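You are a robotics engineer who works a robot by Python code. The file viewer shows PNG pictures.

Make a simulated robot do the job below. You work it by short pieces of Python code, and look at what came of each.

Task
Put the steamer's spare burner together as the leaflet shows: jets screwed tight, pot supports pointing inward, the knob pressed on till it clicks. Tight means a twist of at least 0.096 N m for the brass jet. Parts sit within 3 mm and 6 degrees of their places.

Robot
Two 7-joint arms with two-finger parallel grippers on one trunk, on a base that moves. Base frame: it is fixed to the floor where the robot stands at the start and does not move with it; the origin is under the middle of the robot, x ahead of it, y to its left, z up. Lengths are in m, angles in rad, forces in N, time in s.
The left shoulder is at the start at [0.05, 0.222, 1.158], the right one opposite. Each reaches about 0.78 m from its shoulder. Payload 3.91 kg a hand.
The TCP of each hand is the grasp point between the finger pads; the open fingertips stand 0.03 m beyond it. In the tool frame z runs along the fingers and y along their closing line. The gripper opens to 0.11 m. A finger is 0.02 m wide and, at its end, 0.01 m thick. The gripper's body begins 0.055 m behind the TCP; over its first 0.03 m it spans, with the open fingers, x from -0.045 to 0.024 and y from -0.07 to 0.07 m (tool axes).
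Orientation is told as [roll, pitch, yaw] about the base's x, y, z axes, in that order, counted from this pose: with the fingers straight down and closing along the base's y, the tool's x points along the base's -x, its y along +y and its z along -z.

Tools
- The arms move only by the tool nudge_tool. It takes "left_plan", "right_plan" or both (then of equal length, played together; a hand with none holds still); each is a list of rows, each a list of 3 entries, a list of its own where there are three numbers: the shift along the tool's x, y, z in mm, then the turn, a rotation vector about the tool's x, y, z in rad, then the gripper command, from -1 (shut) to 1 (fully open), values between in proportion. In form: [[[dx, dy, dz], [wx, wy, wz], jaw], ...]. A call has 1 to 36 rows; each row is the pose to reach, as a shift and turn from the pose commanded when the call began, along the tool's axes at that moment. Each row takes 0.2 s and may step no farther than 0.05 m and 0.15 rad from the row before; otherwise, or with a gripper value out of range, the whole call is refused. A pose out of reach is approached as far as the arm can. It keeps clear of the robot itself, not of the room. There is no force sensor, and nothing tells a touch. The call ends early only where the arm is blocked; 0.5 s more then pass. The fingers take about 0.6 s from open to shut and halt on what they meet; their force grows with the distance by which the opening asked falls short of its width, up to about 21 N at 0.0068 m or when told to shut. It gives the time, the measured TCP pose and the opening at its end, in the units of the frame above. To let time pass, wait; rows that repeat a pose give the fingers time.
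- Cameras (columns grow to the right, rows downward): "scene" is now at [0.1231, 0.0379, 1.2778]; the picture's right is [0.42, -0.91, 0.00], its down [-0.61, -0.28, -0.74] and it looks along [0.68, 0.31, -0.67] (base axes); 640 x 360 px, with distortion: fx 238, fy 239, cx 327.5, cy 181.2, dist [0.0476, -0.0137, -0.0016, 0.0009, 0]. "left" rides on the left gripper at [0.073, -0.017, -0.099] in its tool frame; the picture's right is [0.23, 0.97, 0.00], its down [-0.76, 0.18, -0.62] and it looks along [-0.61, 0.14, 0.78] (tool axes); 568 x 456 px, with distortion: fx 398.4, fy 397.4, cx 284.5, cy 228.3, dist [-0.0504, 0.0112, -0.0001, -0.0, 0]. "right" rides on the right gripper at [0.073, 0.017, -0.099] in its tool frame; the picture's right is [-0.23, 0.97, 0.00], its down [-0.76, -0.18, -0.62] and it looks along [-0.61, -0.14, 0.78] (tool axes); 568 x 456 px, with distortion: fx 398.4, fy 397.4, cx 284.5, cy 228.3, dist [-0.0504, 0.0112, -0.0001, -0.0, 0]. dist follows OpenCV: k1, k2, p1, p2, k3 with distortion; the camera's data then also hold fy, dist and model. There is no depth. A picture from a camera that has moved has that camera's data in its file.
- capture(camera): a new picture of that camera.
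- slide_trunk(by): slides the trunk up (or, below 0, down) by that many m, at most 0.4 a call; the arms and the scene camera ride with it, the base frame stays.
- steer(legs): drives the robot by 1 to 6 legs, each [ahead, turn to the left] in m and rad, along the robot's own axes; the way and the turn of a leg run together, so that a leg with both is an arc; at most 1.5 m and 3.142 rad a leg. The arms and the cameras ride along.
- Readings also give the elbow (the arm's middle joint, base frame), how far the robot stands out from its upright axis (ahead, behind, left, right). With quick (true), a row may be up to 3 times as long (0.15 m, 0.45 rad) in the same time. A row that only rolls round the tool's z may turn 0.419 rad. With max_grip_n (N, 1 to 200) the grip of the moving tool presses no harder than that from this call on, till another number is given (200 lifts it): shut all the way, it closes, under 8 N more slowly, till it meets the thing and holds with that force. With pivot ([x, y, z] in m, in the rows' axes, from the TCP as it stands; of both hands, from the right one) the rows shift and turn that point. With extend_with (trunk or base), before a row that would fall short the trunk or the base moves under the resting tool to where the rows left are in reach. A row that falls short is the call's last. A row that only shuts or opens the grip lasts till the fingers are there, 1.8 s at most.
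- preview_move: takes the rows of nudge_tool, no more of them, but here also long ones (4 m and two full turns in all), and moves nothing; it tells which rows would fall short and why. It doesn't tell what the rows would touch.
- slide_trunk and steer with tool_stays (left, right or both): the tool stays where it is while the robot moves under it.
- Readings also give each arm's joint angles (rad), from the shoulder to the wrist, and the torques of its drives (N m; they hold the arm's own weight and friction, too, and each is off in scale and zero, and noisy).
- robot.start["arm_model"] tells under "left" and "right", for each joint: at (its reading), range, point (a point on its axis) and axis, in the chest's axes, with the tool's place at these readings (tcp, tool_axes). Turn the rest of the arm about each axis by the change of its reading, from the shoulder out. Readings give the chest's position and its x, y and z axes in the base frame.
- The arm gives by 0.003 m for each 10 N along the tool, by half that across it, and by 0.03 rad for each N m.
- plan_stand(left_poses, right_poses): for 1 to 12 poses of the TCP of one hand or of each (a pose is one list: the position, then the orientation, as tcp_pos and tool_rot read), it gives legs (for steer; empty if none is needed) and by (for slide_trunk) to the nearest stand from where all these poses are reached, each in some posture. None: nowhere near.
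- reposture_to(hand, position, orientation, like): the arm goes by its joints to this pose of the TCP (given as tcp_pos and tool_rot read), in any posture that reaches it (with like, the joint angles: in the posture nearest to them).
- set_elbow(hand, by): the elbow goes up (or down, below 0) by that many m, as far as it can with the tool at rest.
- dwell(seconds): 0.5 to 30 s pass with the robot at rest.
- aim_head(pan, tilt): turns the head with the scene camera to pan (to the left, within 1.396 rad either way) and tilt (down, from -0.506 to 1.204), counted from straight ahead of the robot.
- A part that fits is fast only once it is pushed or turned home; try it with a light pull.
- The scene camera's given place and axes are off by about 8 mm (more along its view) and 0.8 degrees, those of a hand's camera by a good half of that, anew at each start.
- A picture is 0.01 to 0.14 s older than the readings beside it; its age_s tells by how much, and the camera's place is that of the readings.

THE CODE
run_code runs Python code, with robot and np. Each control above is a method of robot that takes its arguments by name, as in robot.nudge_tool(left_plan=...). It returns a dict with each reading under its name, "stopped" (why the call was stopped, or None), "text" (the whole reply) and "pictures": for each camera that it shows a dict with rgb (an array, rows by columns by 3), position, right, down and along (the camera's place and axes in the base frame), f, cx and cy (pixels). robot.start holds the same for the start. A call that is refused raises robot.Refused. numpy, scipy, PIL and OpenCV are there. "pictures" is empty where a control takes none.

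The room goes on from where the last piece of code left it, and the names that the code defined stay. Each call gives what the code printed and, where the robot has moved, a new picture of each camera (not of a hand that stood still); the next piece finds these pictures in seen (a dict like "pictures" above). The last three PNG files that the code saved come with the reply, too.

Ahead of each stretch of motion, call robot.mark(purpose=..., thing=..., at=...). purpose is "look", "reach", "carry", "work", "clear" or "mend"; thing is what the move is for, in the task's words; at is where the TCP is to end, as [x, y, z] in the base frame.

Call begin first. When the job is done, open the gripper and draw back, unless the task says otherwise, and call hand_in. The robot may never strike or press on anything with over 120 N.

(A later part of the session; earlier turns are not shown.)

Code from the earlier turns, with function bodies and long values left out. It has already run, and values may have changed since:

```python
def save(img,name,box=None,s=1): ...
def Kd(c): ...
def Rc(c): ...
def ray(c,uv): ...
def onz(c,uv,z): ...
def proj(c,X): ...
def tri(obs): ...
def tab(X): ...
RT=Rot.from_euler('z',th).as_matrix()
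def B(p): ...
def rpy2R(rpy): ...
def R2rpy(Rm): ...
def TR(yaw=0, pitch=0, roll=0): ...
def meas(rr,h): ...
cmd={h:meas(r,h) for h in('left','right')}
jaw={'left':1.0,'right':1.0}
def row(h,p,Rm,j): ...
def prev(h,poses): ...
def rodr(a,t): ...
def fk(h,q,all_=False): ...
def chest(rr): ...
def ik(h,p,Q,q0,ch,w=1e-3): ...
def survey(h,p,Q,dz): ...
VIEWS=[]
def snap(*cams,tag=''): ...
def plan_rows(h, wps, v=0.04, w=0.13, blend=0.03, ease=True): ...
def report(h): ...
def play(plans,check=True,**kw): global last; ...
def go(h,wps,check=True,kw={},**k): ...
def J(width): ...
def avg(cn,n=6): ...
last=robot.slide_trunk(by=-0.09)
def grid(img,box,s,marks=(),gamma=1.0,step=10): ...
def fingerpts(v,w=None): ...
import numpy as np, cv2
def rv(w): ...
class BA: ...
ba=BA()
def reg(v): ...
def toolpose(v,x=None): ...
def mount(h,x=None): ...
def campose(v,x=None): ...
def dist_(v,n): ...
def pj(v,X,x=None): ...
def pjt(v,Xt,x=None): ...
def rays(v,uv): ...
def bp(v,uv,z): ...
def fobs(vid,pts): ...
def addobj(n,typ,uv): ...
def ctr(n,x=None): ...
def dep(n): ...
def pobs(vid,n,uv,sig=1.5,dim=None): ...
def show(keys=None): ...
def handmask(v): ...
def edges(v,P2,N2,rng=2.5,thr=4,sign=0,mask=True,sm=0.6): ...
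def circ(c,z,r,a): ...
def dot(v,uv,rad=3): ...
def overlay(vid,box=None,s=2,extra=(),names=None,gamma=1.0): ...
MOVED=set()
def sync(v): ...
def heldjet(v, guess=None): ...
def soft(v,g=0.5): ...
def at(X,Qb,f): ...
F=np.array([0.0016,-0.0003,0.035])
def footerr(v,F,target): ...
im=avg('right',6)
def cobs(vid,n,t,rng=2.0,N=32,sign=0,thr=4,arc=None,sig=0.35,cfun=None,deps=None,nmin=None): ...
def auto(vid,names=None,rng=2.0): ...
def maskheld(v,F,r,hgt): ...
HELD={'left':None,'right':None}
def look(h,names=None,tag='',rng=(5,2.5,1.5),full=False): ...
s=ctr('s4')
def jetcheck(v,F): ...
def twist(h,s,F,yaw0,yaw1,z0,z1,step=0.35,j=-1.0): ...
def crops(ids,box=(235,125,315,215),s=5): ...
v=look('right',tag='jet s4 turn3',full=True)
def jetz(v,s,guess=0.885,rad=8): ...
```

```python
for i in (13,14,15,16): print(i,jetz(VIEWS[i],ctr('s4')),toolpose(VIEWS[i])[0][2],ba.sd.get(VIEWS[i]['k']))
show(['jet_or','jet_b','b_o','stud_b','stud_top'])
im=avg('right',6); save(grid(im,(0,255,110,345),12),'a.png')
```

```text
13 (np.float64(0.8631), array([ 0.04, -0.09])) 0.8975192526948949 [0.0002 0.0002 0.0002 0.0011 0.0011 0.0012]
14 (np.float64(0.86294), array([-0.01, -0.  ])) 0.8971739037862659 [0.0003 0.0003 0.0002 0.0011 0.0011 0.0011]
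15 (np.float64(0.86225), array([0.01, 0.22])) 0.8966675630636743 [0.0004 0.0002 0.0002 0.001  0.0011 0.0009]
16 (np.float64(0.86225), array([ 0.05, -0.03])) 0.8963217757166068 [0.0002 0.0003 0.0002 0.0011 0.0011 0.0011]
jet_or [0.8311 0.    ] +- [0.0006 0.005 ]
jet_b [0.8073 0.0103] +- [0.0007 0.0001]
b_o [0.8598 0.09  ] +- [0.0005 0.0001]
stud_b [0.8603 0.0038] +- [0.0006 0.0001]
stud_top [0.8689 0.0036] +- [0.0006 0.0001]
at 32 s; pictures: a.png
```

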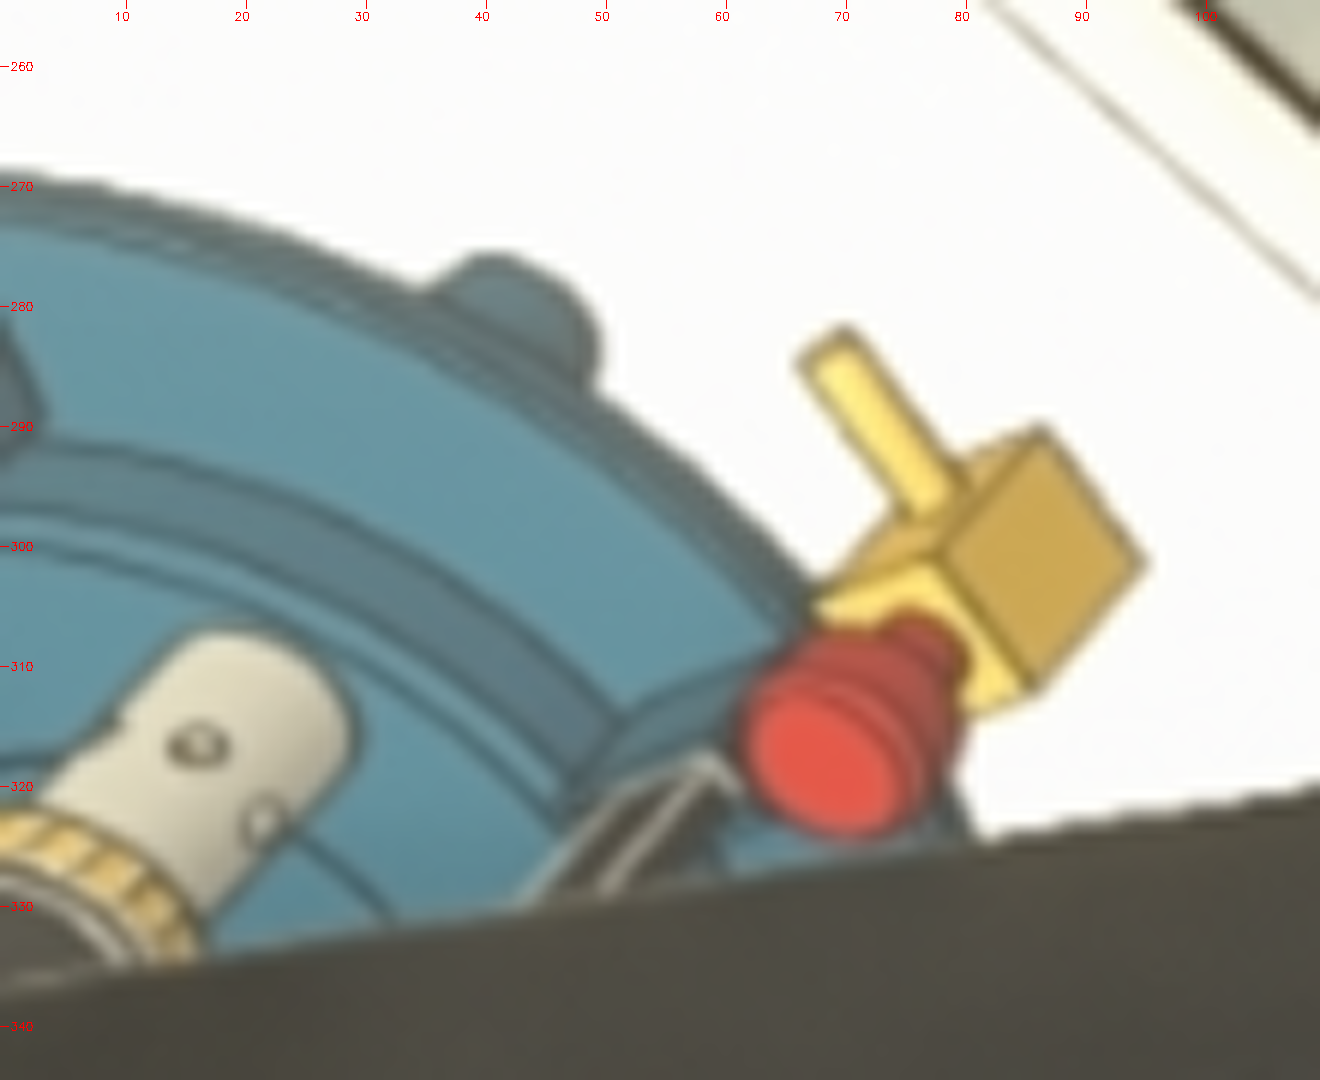

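```python
s=ctr('s4').copy(); F=np.array([0,0,0.034])
def hold(h,j,rows=None):
    p,Q=(rows[-1][:2] if rows else cmd[h]); return [(p,Q,j)]
rows=hold('right',J(0.031))
rows+=twist('right',s,F,-4.95,0.78,0.8622,0.8622,0.41,J(0.031))
rows+=hold('right',-1,rows)
rows+=twist('right',s,F,0.78,-2.09,0.8620,0.8612,0.41)
play({'right':rows},max_grip_n=14)
HELD['right']=(F,0.0108,0.022)
v=look('right',tag='jet s4 stroke2a'); footerr(v,F,ctr('s4')); print(jetz(v,ctr('s4')))
```

```text
Traceback (most recent call last):
  File "code33", line 9, in <module>
    play({'right':rows},max_grip_n=14)
    ~~~~^^^^^^^^^^^^^^^^^^^^^^^^^^^^^^
  File "code12", line 46, in play
    if 'fall short' in t: raise RuntimeError(t)
                          ^^^^^^^^^^^^^^^^^^^^^
RuntimeError: right hand would fall short: row 9, 10, 11, 12, 13, 14, 15, 16, 17, 18, 19, 20, 21, 22, 23, 24 (row 9: joint 3, 7 at its end (1 is at the shoulder); short by 0.002 m and 2.513 rad; another posture of the arm reaches the last pose; with extend_with the robot looks for a place from which the rows are in reach)
at 32 s; pictures: scene
```

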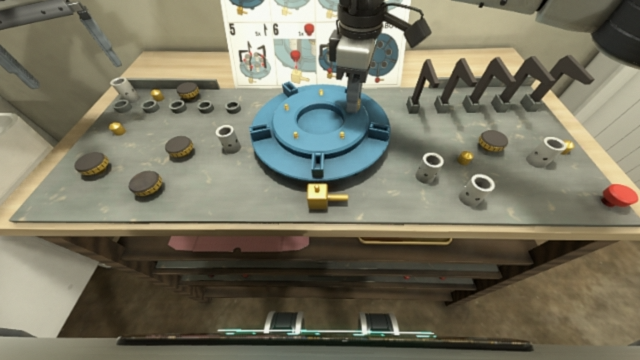

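```python
def mkrows(h,p):
    out=[];prev=np.zeros(3)
    for a in p:
        r_=row(h,*a); w=np.array(r_[1]); t=np.linalg.norm(w)
        if t>1e-9: w=min((w*(1+2*np.pi*k/t) for k in(-1,0,1)),key=lambda c:np.linalg.norm(c-prev))
        w[np.abs(w)<1e-9]=0; r_[1]=list(map(float,w)); prev=w; out.append(r_)
    return out
def play(plans,check=True,**kw):
    global last
    N=max(len(p) for p in plans.values())
    plans={h:list(p)+[p[-1]]*(N-len(p)) for h,p in plans.items()}
    for i0 in range(0,N,36):
        args={h+'_plan':mkrows(h,p[i0:i0+36]) for h,p in plans.items()}
        if check:
            t=robot.preview_move(**args)['text']
            if 'fall short' in t: raise RuntimeError(t)
        last=robot.nudge_tool(**args,**kw)
        for h,p in plans.items():
            a=p[i0:i0+36][-1]; cmd[h]=(a[0],a[1]); jaw[h]=a[2]
        if last['stopped']:
            print(last['text'])
            for h in plans: cmd[h]=meas(last,h)
            for h in plans: report(h)
            raise RuntimeError('stopped: '+str(last['stopped']))
    for h in plans: report(h)
play({'right':rows},max_grip_n=14)
HELD['right']=(F,0.0108,0.022)
v=look('right',tag='jet s4 stroke2a'); footerr(v,F,ctr('s4')); print(jetz(v,ctr('s4')))
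```

```text
Traceback (most recent call last):
  File "code34", line 27, in <module>
    play({'right':rows},max_grip_n=14)
    ~~~~^^^^^^^^^^^^^^^^^^^^^^^^^^^^^^
  File "code34", line 18, in play
    last=robot.nudge_tool(**args,**kw)
Refused: row 2 steps farther than a row can; nothing moved
at 32 s; pictures: scene
```

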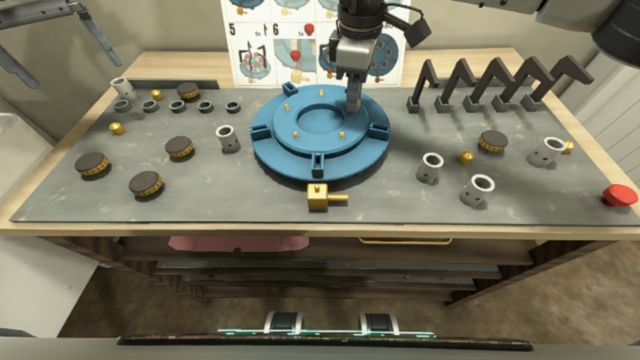

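```python
def twist(h,s,F,yaw0,yaw1,z0,z1,step=0.41,j=-1.0,rows=None):
    n=int(np.ceil(abs(yaw1-yaw0)/step)); out=[]
    pp=rows[-1][0] if rows else cmd[h][0]
    for t in np.linspace(0,1,n+1)[1:]:
        Q=TR(yaw0+(yaw1-yaw0)*t); p=B(at((s[0],s[1],z0+(z1-z0)*t),Q,F)); d=p-pp; L=np.linalg.norm(d)
        if L>0.0009: p=pp+d*0.0009/L
        out.append((p,Q,j)); pp=p
    return out
rows=hold('right',J(0.031))
rows+=twist('right',s,F,-4.95,0.78,0.8622,0.8622,0.41,J(0.031),rows)
rows+=hold('right',-1,rows)
rows+=twist('right',s,F,0.78,-2.09,0.8620,0.8612,0.411,-1,rows)
play({'right':rows},max_grip_n=14)
HELD['right']=(F,0.0108,0.022)
v=look('right',tag='jet s4 stroke2a'); footerr(v,F,ctr('s4')); print(jetz(v,ctr('s4')))
```

```text
right t 38.2 tcp [0.693  0.0553 0.8949] err mm [-0.3  0.4 -0.3] rot err [ 0.    -0.004 -0.006] w 0.0204 
   q [1.585, 0.288, -1.541, 1.349, -1.569, 1.604, 0.023] tq [16.15, 0.22, 4.72, 1.04, 0.7, 0.15, 0.02] chest z 1.07 stopped None
view 17 pose [0.6935 0.0554 0.8944] d [ 0.8 -0.5  0.1 -0.  -0.2 -0. ] vs cmd [ 0.1  0.5 -0.8] [-0.001  -0.0047 -0.0059] n 5
foot [0.6936 0.0554 0.8604] off mm [0.28 0.43] tilt [ 0.0047 -0.001 ]
(np.float64(0.86142), array([ 0., -0.]))
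at 38 s; pictures: scene, right
```

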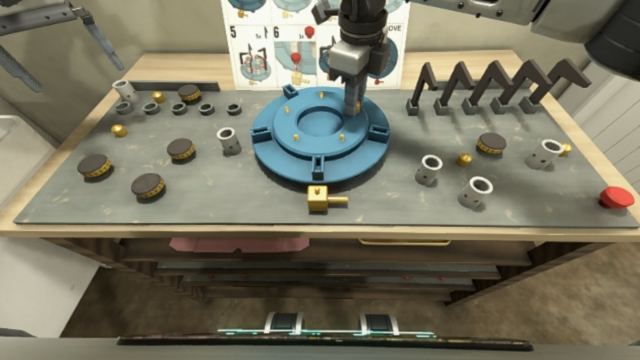

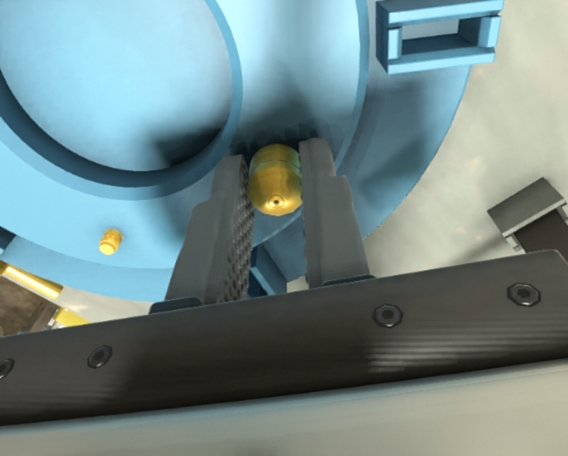

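```python
play({'right':twist('right',s,F,-2.09,-4.95,0.8612,0.8607,0.41)})
v=look('right',tag='jet s4 stroke2b',full=True); footerr(v,F,ctr('s4')); print([jetz(VIEWS[i],ctr('s4'))[0] for i in range(13,19)])
save(crops([16,17,18]),'a.png')
```

```text
right t 39.9 tcp [0.6929 0.0547 0.8937] err mm [-0.4 -0.2 -1. ] rot err [ 0.002 -0.006 -0.003] w 0.0204 
   q [1.613, 0.29, -1.569, 1.353, -1.539, 1.592, 2.882] tq [16.21, -1.14, 5.68, 0.59, 0.76, -0.19, 0.03] chest z 1.0642 stopped None
view 18 pose [0.693  0.0546 0.8937] d [ 0.1 -0.3  0.7  0.   0.1 -0.1] vs cmd [-0.4 -0.4 -1. ] [ 0.0014 -0.0053 -0.0035] n 4
foot [0.6931 0.0547 0.8597] off mm [-0.08 -0.4 ] tilt [0.0053 0.0014]
[np.float64(0.86317), np.float64(0.86301), np.float64(0.86233), np.float64(0.86234), np.float64(0.86149), np.float64(0.86073)]
at 40 s; pictures: scene, right, a.png
```

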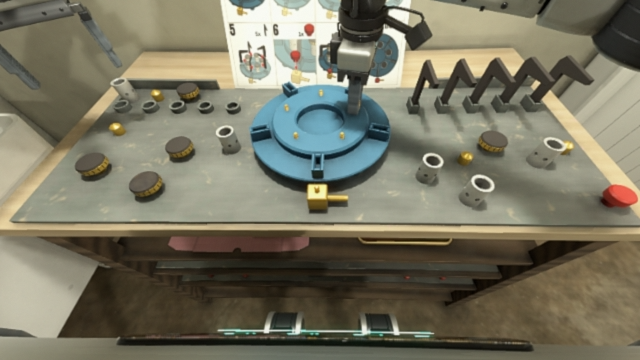

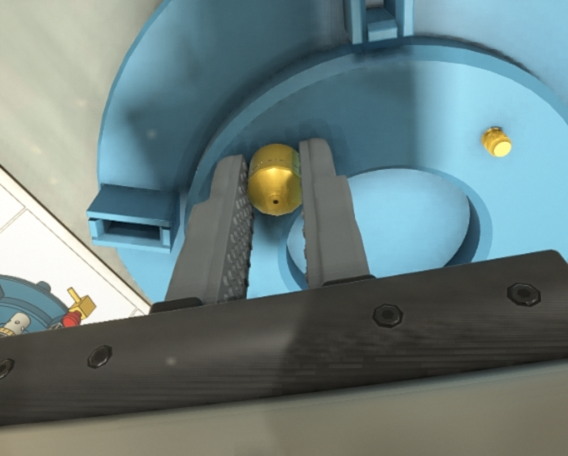

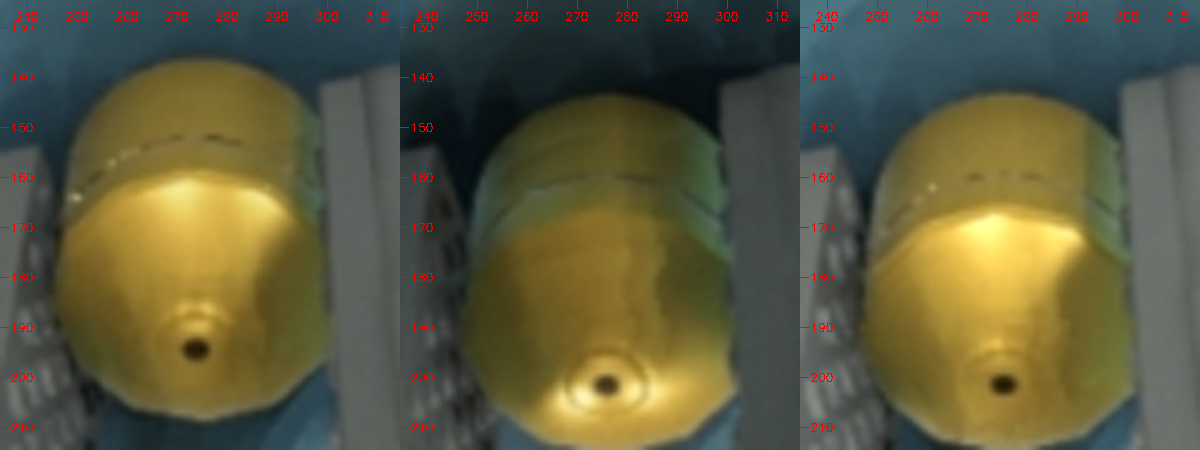

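```python
rows=hold('right',J(0.031))
rows+=twist('right',s,F,-4.95,0.78,0.8612,0.8612,0.41,J(0.031),rows)
rows+=hold('right',-1,rows)
rows+=twist('right',s,F,0.78,-0.9,0.8610,0.8606,0.3,-1,rows)
play({'right':rows})
v=look('right',tag='jet s4 stroke3a'); footerr(v,F,ctr('s4')); print(jetz(v,ctr('s4')))
```

```text
right t 45.8 tcp [0.6938 0.0549 0.8965] err mm [ 0.5 -0.   1.9] rot err [ 0.004 -0.002 -0.008] w 0.0204 
   q [1.588, 0.29, -1.538, 1.351, -1.566, 1.609, -1.166] tq [15.7, -0.15, 4.84, 0.65, 0.73, 0.28, 0.05] chest z 1.0688 stopped None
view 19 pose [0.6927 0.0553 0.8949] d [-0.4 -0.3 -0.6  0.1 -0.  -0.4] vs cmd [-0.6  0.3  0.3] [ 0.0033 -0.0036 -0.0079] n 6
foot [0.6929 0.0554 0.8609] off mm [-0.36  0.37] tilt [0.0036 0.0033]
(np.float64(0.86051), array([-0.16, -0.07]))
at 46 s; pictures: scene, right
```

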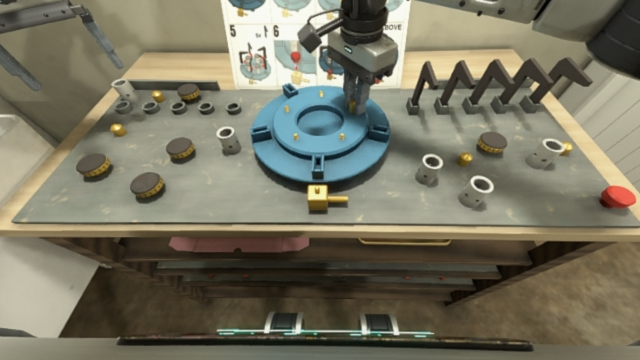

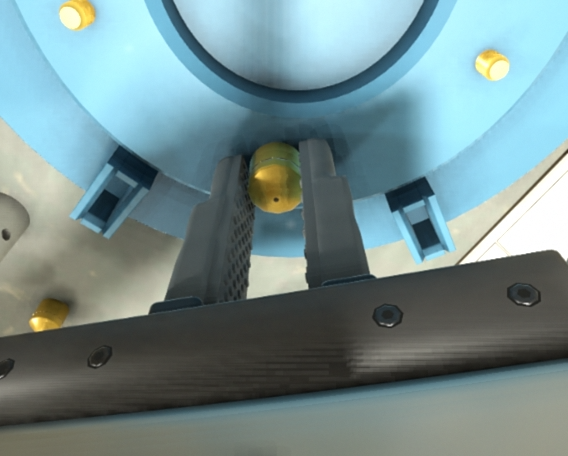

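```python
play({'right':twist('right',s,F,-0.9,-2.1,0.8606,0.8602,0.3)})
v=look('right',tag='jet s4 stroke3b'); footerr(v,F,ctr('s4')); print(jetz(v,ctr('s4')))
save(crops([17,19,20]),'a.png')
```

```text
right t 47.1 tcp [0.6941 0.0549 0.8962] err mm [ 0.7 -0.   2. ] rot err [ 0.002 -0.003 -0.004] w 0.0204 
   q [1.585, 0.29, -1.534, 1.349, -1.569, 1.609, 0.03] tq [14.07, 0.12, 4.75, 1.07, 0.59, 0.0, 0.05] chest z 1.0688 stopped None
view 20 pose [0.6932 0.0553 0.8945] d [-0.   0.3 -1.2  0.  -0.2  0.2] vs cmd [-0.1  0.3  0.3] [ 0.0011 -0.0037 -0.0039] n 5
foot [0.6934 0.0553 0.8605] off mm [0.15 0.28] tilt [0.0037 0.0011]
(np.float64(0.86043), array([ 0.01, -0.01]))
at 47 s; pictures: scene, right, a.png
```

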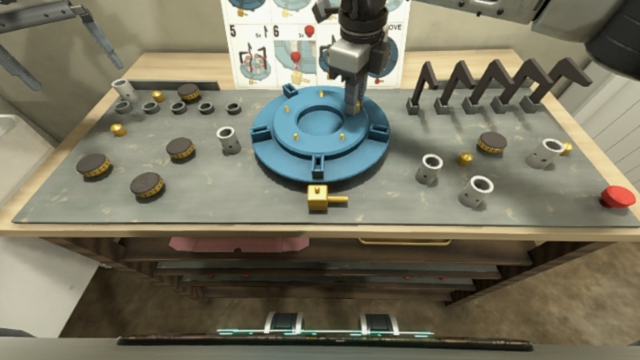

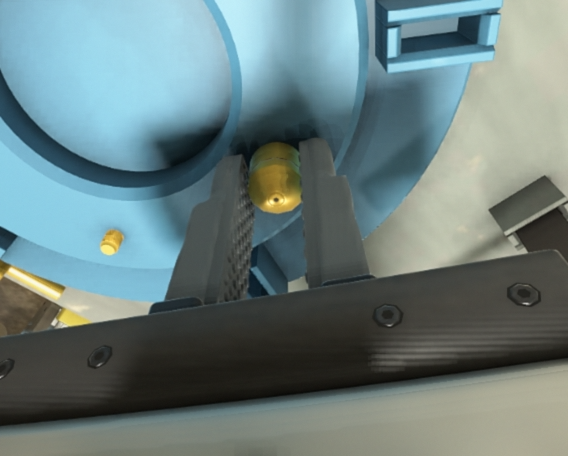

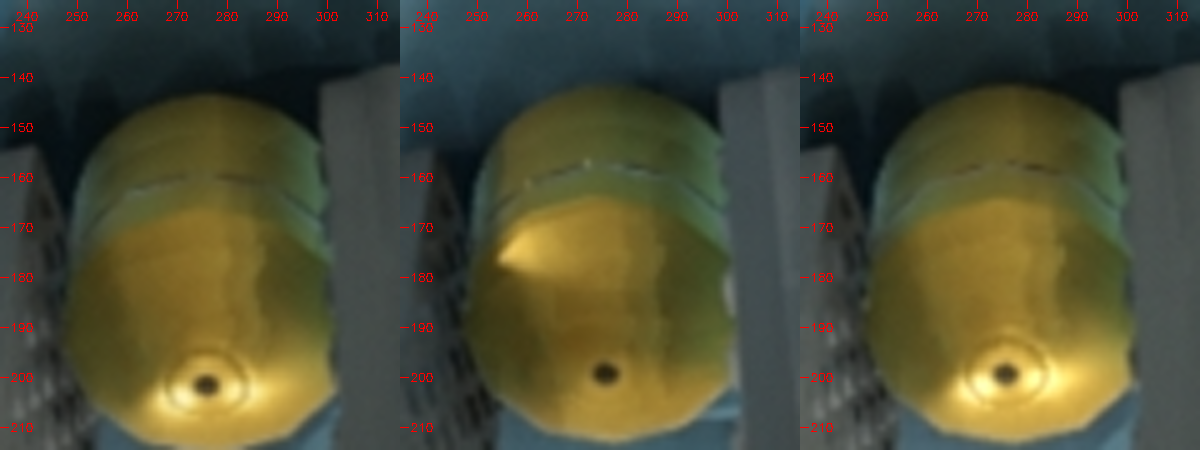

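```python
play({'right':twist('right',s,F,-2.1,-3.3,0.8602,0.8600,0.3)})
v=look('right',tag='jet s4 stroke3c'); footerr(v,F,ctr('s4')); print(jetz(v,ctr('s4')))
save(crops([19,20,21]),'a.png')
```

```text
right t 48.3 tcp [0.6938 0.0554 0.8943] err mm [0.5 0.4 0.3] rot err [-0.001 -0.006 -0.006] w 0.0201 
   q [1.585, 0.288, -1.532, 1.351, -1.574, 1.613, 1.234] tq [14.74, -0.21, 4.36, 0.89, 0.76, 0.03, 0.06] chest z 1.0688 stopped None
view 21 pose [0.6933 0.055  0.8942] d [-0.8 -0.3 -0.1 -0.4 -0.1  0.8] vs cmd [0.  0.  0.2] [-0.0021 -0.0061 -0.0055] n 6
foot [0.6935 0.0549 0.8602] off mm [ 0.34 -0.12] tilt [ 0.0061 -0.0021]
(np.float64(0.86016), array([0.  , 0.01]))
at 48 s; pictures: scene, right, a.png
```

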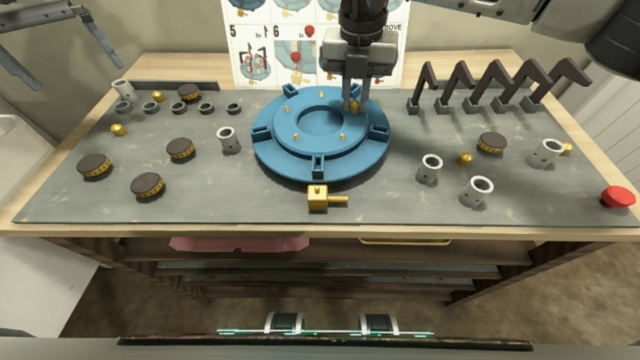

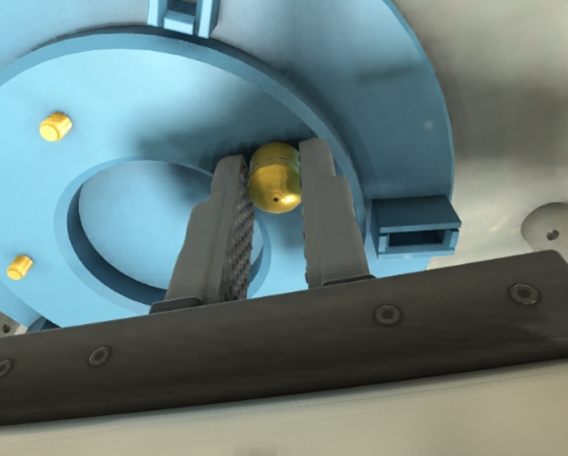

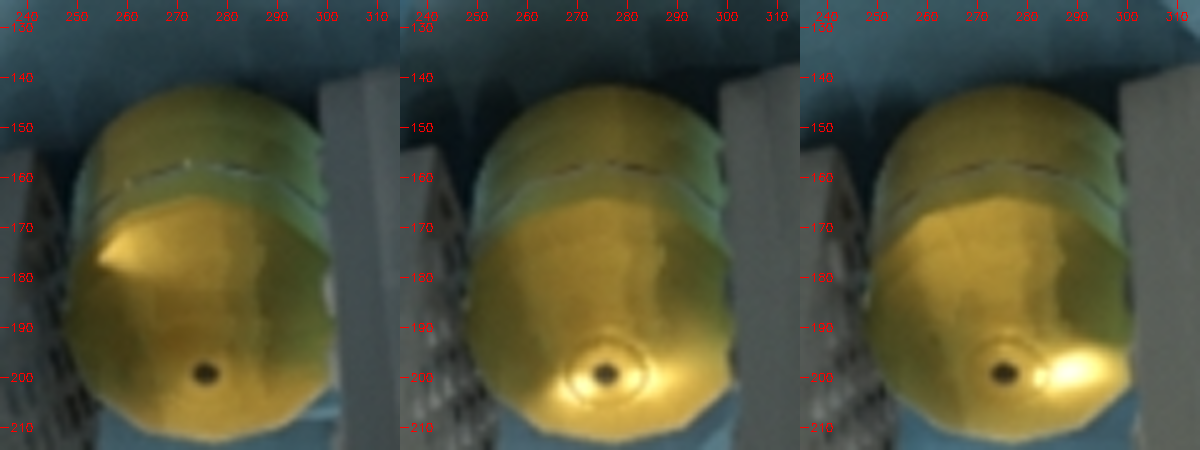

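```python
play({'right':twist('right',s,F,-3.3,-4.2,0.8600,0.8598,0.3)})
v=look('right',tag='jet s4 stroke3d'); footerr(v,F,ctr('s4')); print(jetz(v,ctr('s4')))
save(crops([20,21,22]),'a.png')
```

```text
right t 49.7 tcp [0.6939 0.0552 0.8941] err mm [0.5 0.3 0.3] rot err [-0.    -0.001 -0.004] w 0.0201 
   q [1.595, 0.286, -1.553, 1.344, -1.555, 1.6, 2.128] tq [15.72, -1.16, 5.17, 0.26, 0.39, -0.51, 0.03] chest z 1.0692 stopped None
view 22 pose [0.6933 0.0548 0.8939] d [ 0.2 -0.3  0.2 -0.1 -0.1  0.1] vs cmd [-0.  -0.1  0.1] [-0.0002 -0.0008 -0.0038] n 5
foot [0.6933 0.0548 0.8599] off mm [ 0.13 -0.23] tilt [ 0.0008 -0.0002]
(np.float64(0.86003), array([-0.02, -0.01]))
at 50 s; pictures: scene, right, a.png
```

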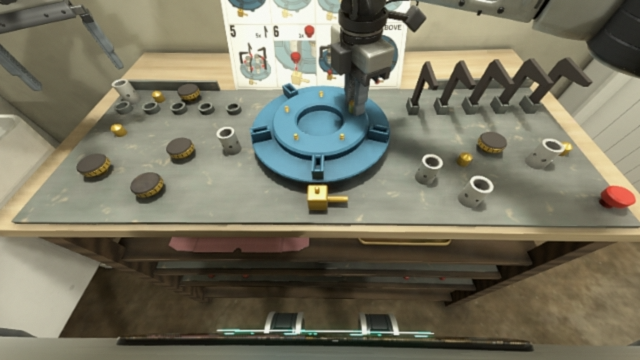

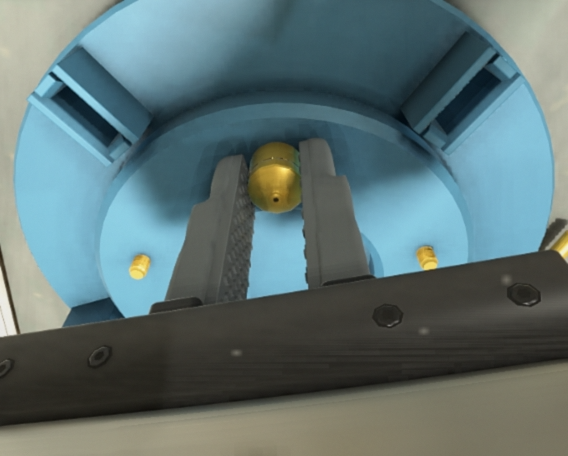

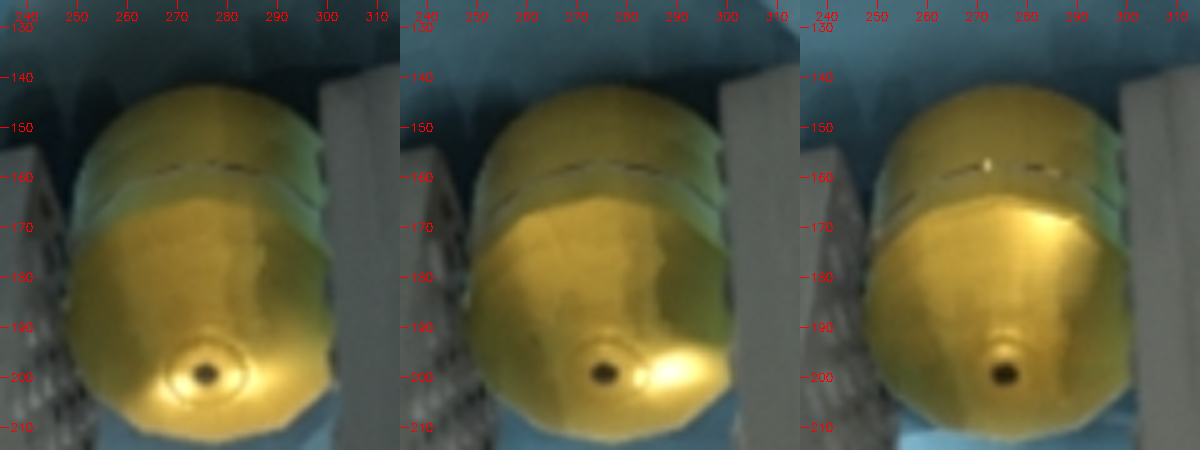

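```python
play({'right':twist('right',s,F,-4.2,-5.0,0.8598,0.8596,0.3)})
v=look('right',tag='jet s4 stroke3e',full=True); footerr(v,F,ctr('s4')); print([jetz(VIEWS[i],ctr('s4'))[0] for i in range(13,24)],ba.x['b_o'])
save(crops([21,22,23]),'a.png')
```

```text
right t 50.7 tcp [0.6938 0.0553 0.894 ] err mm [0.4 0.3 0.4] rot err [ 0.     0.001 -0.003] w 0.0201 
   q [1.595, 0.286, -1.553, 1.346, -1.553, 1.6, 2.929] tq [15.84, -1.23, 5.08, 0.57, 0.9, -0.25, 0.09] chest z 1.0692 stopped None
view 23 pose [0.6932 0.0548 0.8939] d [ 0.4 -0.2  0.2 -0.1 -0.2 -0.2] vs cmd [-0.2 -0.2  0.3] [ 0.      0.0007 -0.004 ] n 5
foot [0.6931 0.0548 0.8599] off mm [-0.1  -0.32] tilt [-0.0007  0.    ]
[np.float64(0.86324), np.float64(0.86308), np.float64(0.86237), np.float64(0.8624), np.float64(0.86155), np.float64(0.86079), np.float64(0.86058), np.float64(0.86049), np.float64(0.86019), np.float64(0.86007), np.float64(0.85989)] [0.8599 0.09  ]
at 51 s; pictures: scene, right, a.png
```

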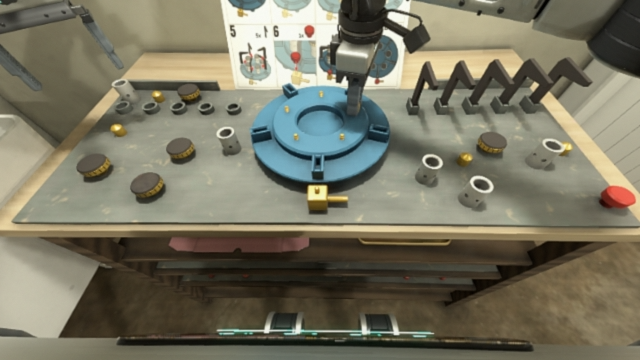

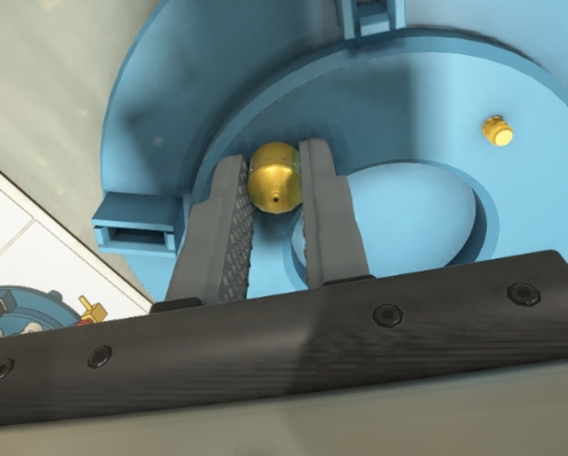

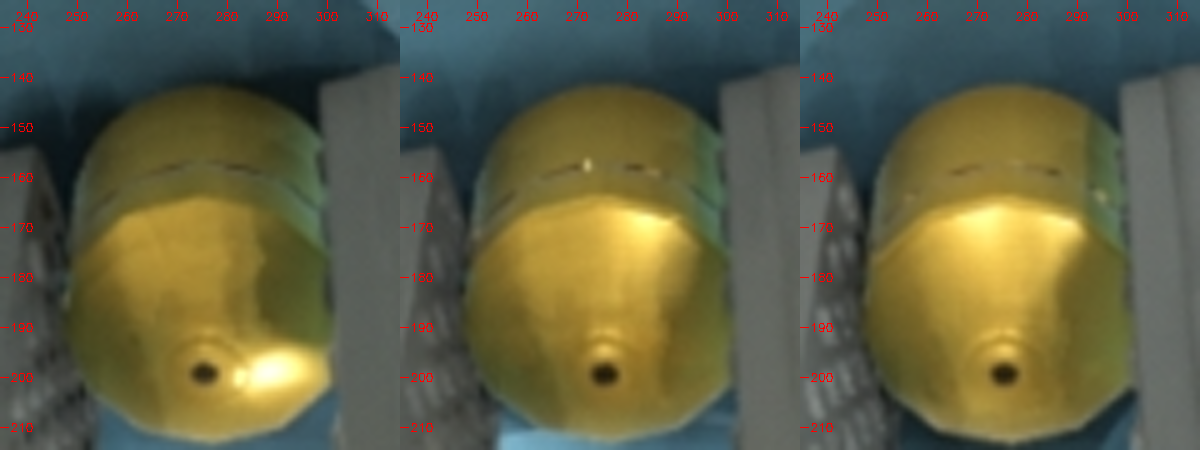

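```python
rows=hold('right',J(0.031))
rows+=twist('right',s,F,-5.0,0.72,0.8602,0.8602,0.41,J(0.031),rows)
rows+=hold('right',-1,rows)
play({'right':rows})
va=look('right',tag='jet s4 regrip4')
play({'right':twist('right',s,F,0.72,-0.2,0.8602,0.8600,0.25)})
v=look('right',tag='jet s4 stroke4a'); footerr(v,F,ctr('s4')); print(jetz(v,ctr('s4')))
save(crops([23,24,25]),'a.png')
```

```text
right t 55.1 tcp [0.6938 0.0553 0.8938] err mm [ 0.4  0.3 -0.4] rot err [ 0.003 -0.002  0.003] w 0.0201 
   q [1.576, 0.29, -1.524, 1.349, -1.576, 1.616, -2.798] tq [15.56, -0.1, 5.1, 0.36, 0.69, 0.23, -0.04] chest z 1.0692 stopped None
view 24 pose [0.6931 0.0549 0.8938] d [-0.1 -0.9  0.6 -0.6  0.1 -1. ] vs cmd [-0.3 -0.1 -0.4] [ 0.0033 -0.0016  0.0022] n 4
right t 56.3 tcp [0.6933 0.0545 0.8945] err mm [-0.1 -0.5  0.5] rot err [ 0.002 -0.    -0.001] w 0.0201 
   q [1.573, 0.286, -1.52, 1.346, -1.58, 1.62, -1.874] tq [15.53, 0.61, 5.26, -0.1, 0.37, -0.13, 0.07] chest z 1.0692 stopped None
view 25 pose [0.6931 0.0551 0.8936] d [-0.1  0.5  0.5 -0.1 -0.1  0.5] vs cmd [-0.3  0.1 -0.4] [ 0.0021 -0.0007 -0.0021] n 5
foot [0.6931 0.0551 0.8596] off mm [-0.15  0.06] tilt [0.0007 0.0021]
(np.float64(0.85962), array([-0.02, -0.03]))
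at 56 s; pictures: scene, right, a.png
```

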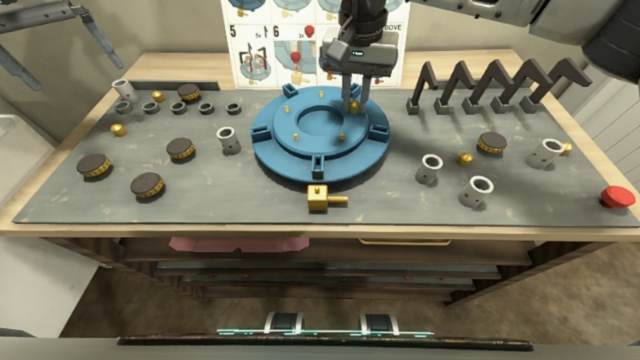

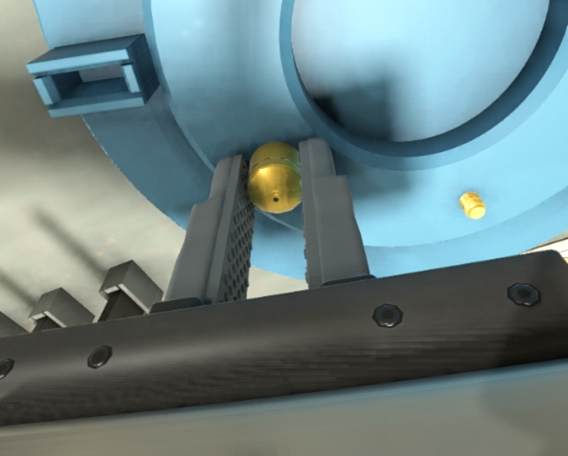

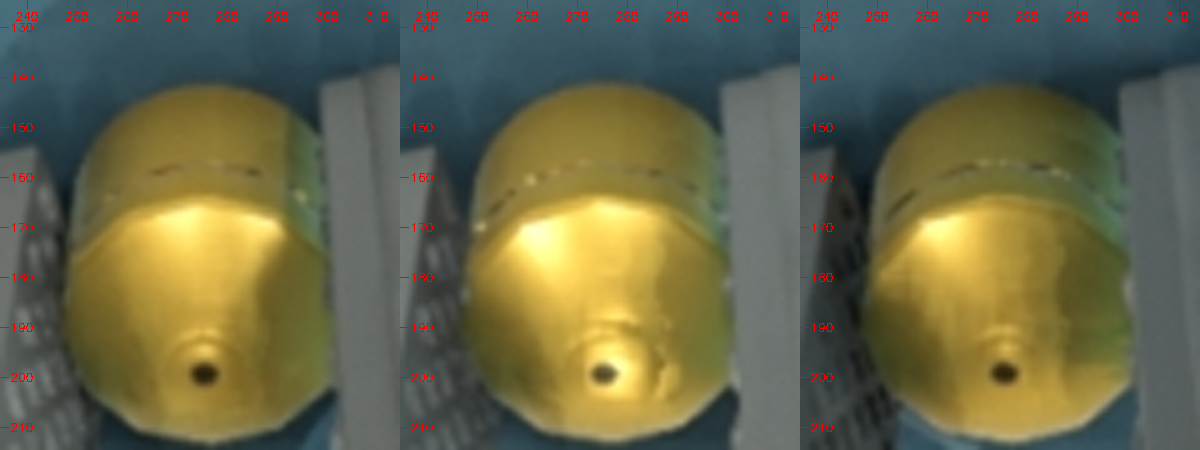

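```python
def phase(v,s,zf=None):
    # angle of the jet's 12-sided rim against the tool, in degrees modulo 30
    if zf is None: zf=jetz(v,s)[0]
    p,Q=toolpose(v); z=zf+0.0172; yaw=np.arctan2(-Q[1,0],-Q[0,0])
    a=yaw+np.linspace(-1.05,1.05,60)
    P2=pj(v,circ(s,z,.0102,a)); N2=pj(v,circ(s,z,.0103,a))-P2; N2/=np.linalg.norm(N2,axis=1)[:,None]
    E,i=edges(v,P2,N2,2.0,3,0,mask=False); X=bp(v,E,z)[:,:2]-s; r=np.linalg.norm(X,axis=1); b=np.arctan2(X[:,1],X[:,0])-yaw
    A=np.c_[np.ones(len(b)),np.cos(b),np.sin(b),np.cos(2*b),np.cos(12*b),np.sin(12*b)]; c=np.linalg.lstsq(A,r,rcond=None)[0]
    return round(float(np.degrees(np.arctan2(c[5],c[4])/12)%30),1),round(float(np.hypot(c[4],c[5])*1000),3)
play({'right':twist('right',s,F,-0.2,-1.1,0.8600,0.8598,0.25)})
v=look('right',tag='jet s4 stroke4b'); footerr(v,F,ctr('s4')); print(jetz(v,ctr('s4')))
print([(i,phase(VIEWS[i],ctr('s4'))) for i in range(13,27)])
save(crops([24,25,26]),'a.png')
```

```text
right t 57.5 tcp [0.6924 0.0557 0.8932] err mm [-0.9  0.7 -0.6] rot err [ 0.004 -0.003 -0.008] w 0.0202 
   q [1.574, 0.288, -1.532, 1.351, -1.578, 1.606, -0.967] tq [15.34, 1.47, 4.58, 0.69, 0.23, 0.21, 0.02] chest z 1.0724 stopped None
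view 26 pose [0.6927 0.056  0.8937] d [ 0.7 -0.7  0.2  1.  -0.2  0.9] vs cmd [-0.6  1.  -0.1] [ 0.0036 -0.0034 -0.0052] n 8
foot [0.6928 0.0561 0.8597] off mm [-0.42  1.  ] tilt [0.0034 0.0036]
(np.float64(0.85962), array([0.05, 0.01]))
[(13, (20.6, 0.105)), (14, (24.7, 0.059)), (15, (18.0, 0.108)), (16, (17.4, 0.105)), (17, (17.4, 0.116)), (18, (17.2, 0.12)), (19, (18.9, 0.155)), (20, (14.8, 0.09)), (21, (16.0, 0.075)), (22, (18.7, 0.107)), (23, (15.4, 0.083)), (24, (16.5, 0.061)), (25, (16.8, 0.094)), (26, (13.7, 0.146))]
at 57 s; pictures: scene, right, a.png
```

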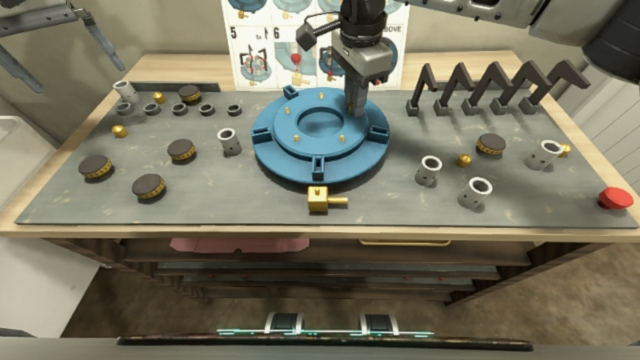

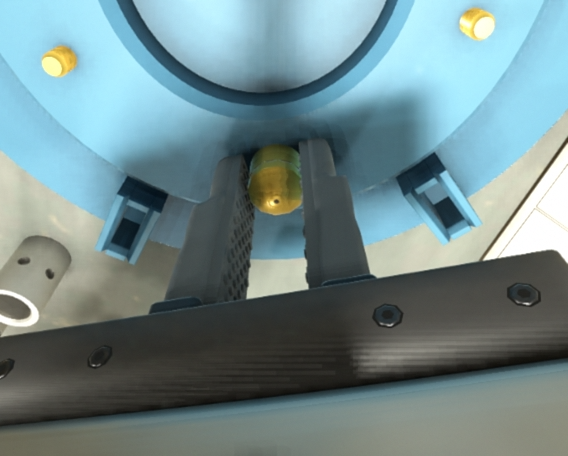

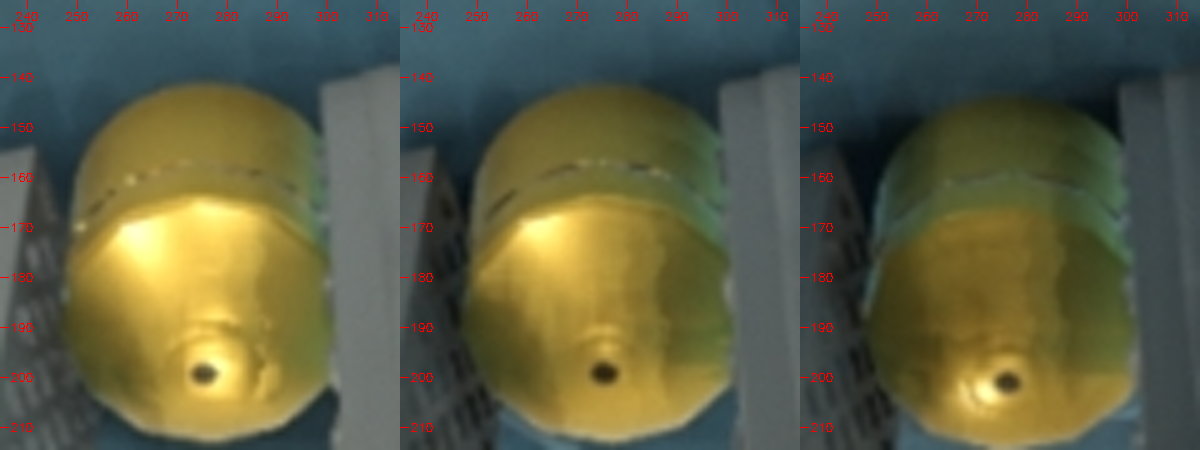

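```python
rows=hold('right',-1)+twist('right',s,F,-1.1,-1.362,0.8598,0.8598,0.09)
play({'right':rows},max_grip_n=200)
v=look('right',tag='jet s4 stroke4c'); footerr(v,F,ctr('s4')); print(jetz(v,ctr('s4')),phase(v,ctr('s4')))
save(crops([25,26,27]),'a.png')
```

```text
right t 58.6 tcp [0.6927 0.0558 0.8932] err mm [-0.7  0.8 -0.6] rot err [ 0.006 -0.002  0.002] w 0.02 
   q [1.573, 0.29, -1.531, 1.351, -1.578, 1.604, -0.714] tq [16.52, 1.46, 5.22, -0.06, 0.1, 0.29, 0.24] chest z 1.0723 stopped None
view 27 pose [0.693  0.0561 0.8936] d [ 0.5  0.   0.7  0.3 -0.4 -0.5] vs cmd [-0.3  1.2 -0.2] [ 0.0051 -0.0017  0.0017] n 5
foot [0.6931 0.0563 0.8596] off mm [-0.18  1.21] tilt [0.0017 0.0051]
(np.float64(0.85941), array([ 0.07, -0.  ])) (13.6, 0.104)
at 59 s; pictures: scene, right, a.png
```

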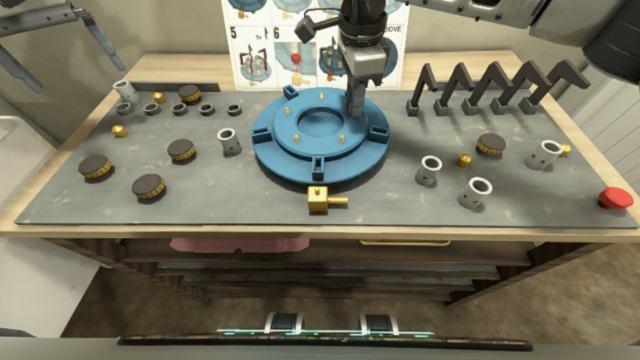

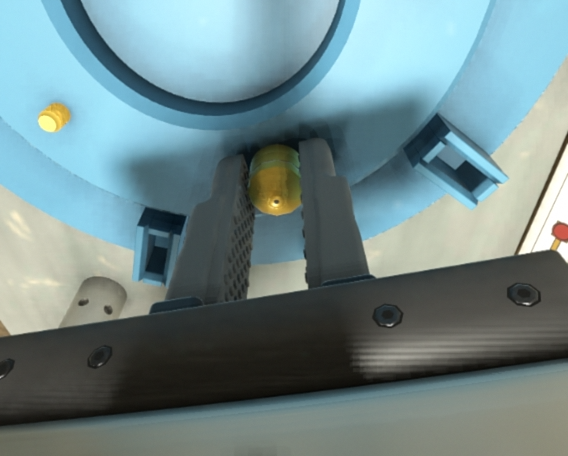

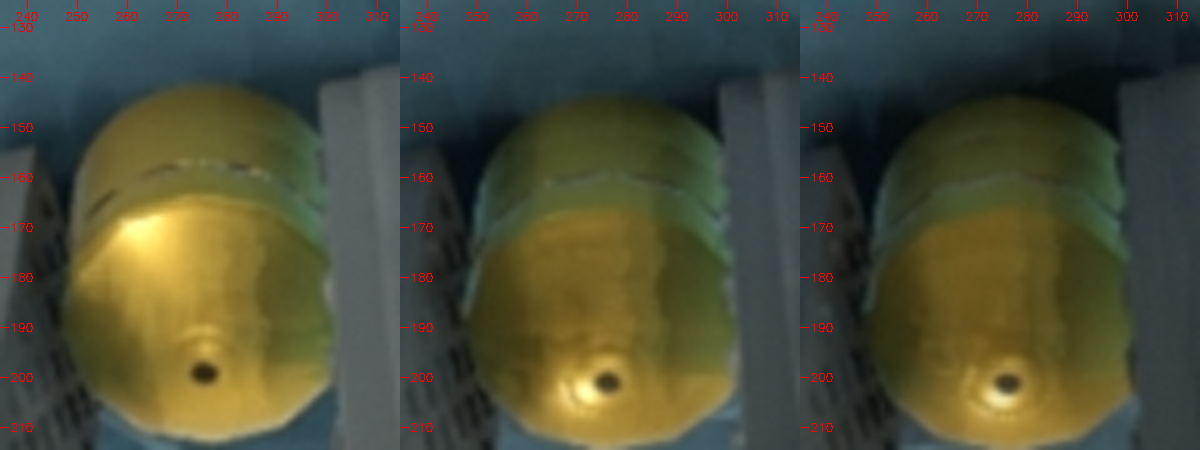

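```python
HELD['right']=None; MOVED.add('s4')
def here(h): return RT.T@cmd[h][0]
def approach(h,n,Q,z,w,zc=0.94,open_first=None,via=(),v=0.04,tag=None,F=(0,0,0),full=False):
    c=ctr(n); p0=here(h); rows=[]
    if open_first is not None: jaw[h]=J(open_first); rows=hold(h,jaw[h])
    tgt=at((c[0],c[1],z),Q,F); up=tgt-RT.T@Q[:,2]*max(zc-tgt[2],0.0)
    wps=[]
    if p0[2]<zc-0.005: wps.append((p0-RT.T@cmd[h][1][:,2]*(zc-p0[2]),cmd[h][1],jaw[h]))
    wps+=list(via)
    if up[2]>tgt[2]+0.003: wps.append((up,Q,J(w)))
    wps.append((tgt,Q,J(w)))
    rows+=plan_rows(h,wps,v=[v]*(len(wps)-1)+[0.025 if len(wps)>1 else v])
    play({h:rows})
    return look(h,tag=tag or 'pre '+n,full=full)
c=ctr('jR2'); Qg=TR(-0.4)
robot.mark(purpose="reach",thing="brass jet",at=list(B((c[0],c[1],0.841))))
v=approach('right','jR2',Qg,0.868,0.036,open_first=0.032,full=True); print(ctr('jR2'))
save(overlay(v['id'],(0,0,568,330),2.4),'a.png')
```

```text
right t 62.2 tcp [ 0.6039 -0.1501  0.8688] err mm [-0.1 -0.2  0.8] rot err [-0.002  0.003 -0.001] w 0.0361 
   q [1.454, 1.03, -1.473, 1.957, -1.627, 1.593, -1.81] tq [11.59, 1.74, 5.18, 0.72, 0.23, -0.1, -0.01] chest z 1.0724 stopped None
view 28 pose [ 0.6032 -0.1491  0.8677] d [ 0.1  0.3 -0.1  0.1  0.   0. ] vs cmd [-0.8  0.8 -0.3] [-0.0018  0.0021 -0.001 ] n 2
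[ 0.6039 -0.1498]
at 62 s; pictures: scene, right, a.png
```

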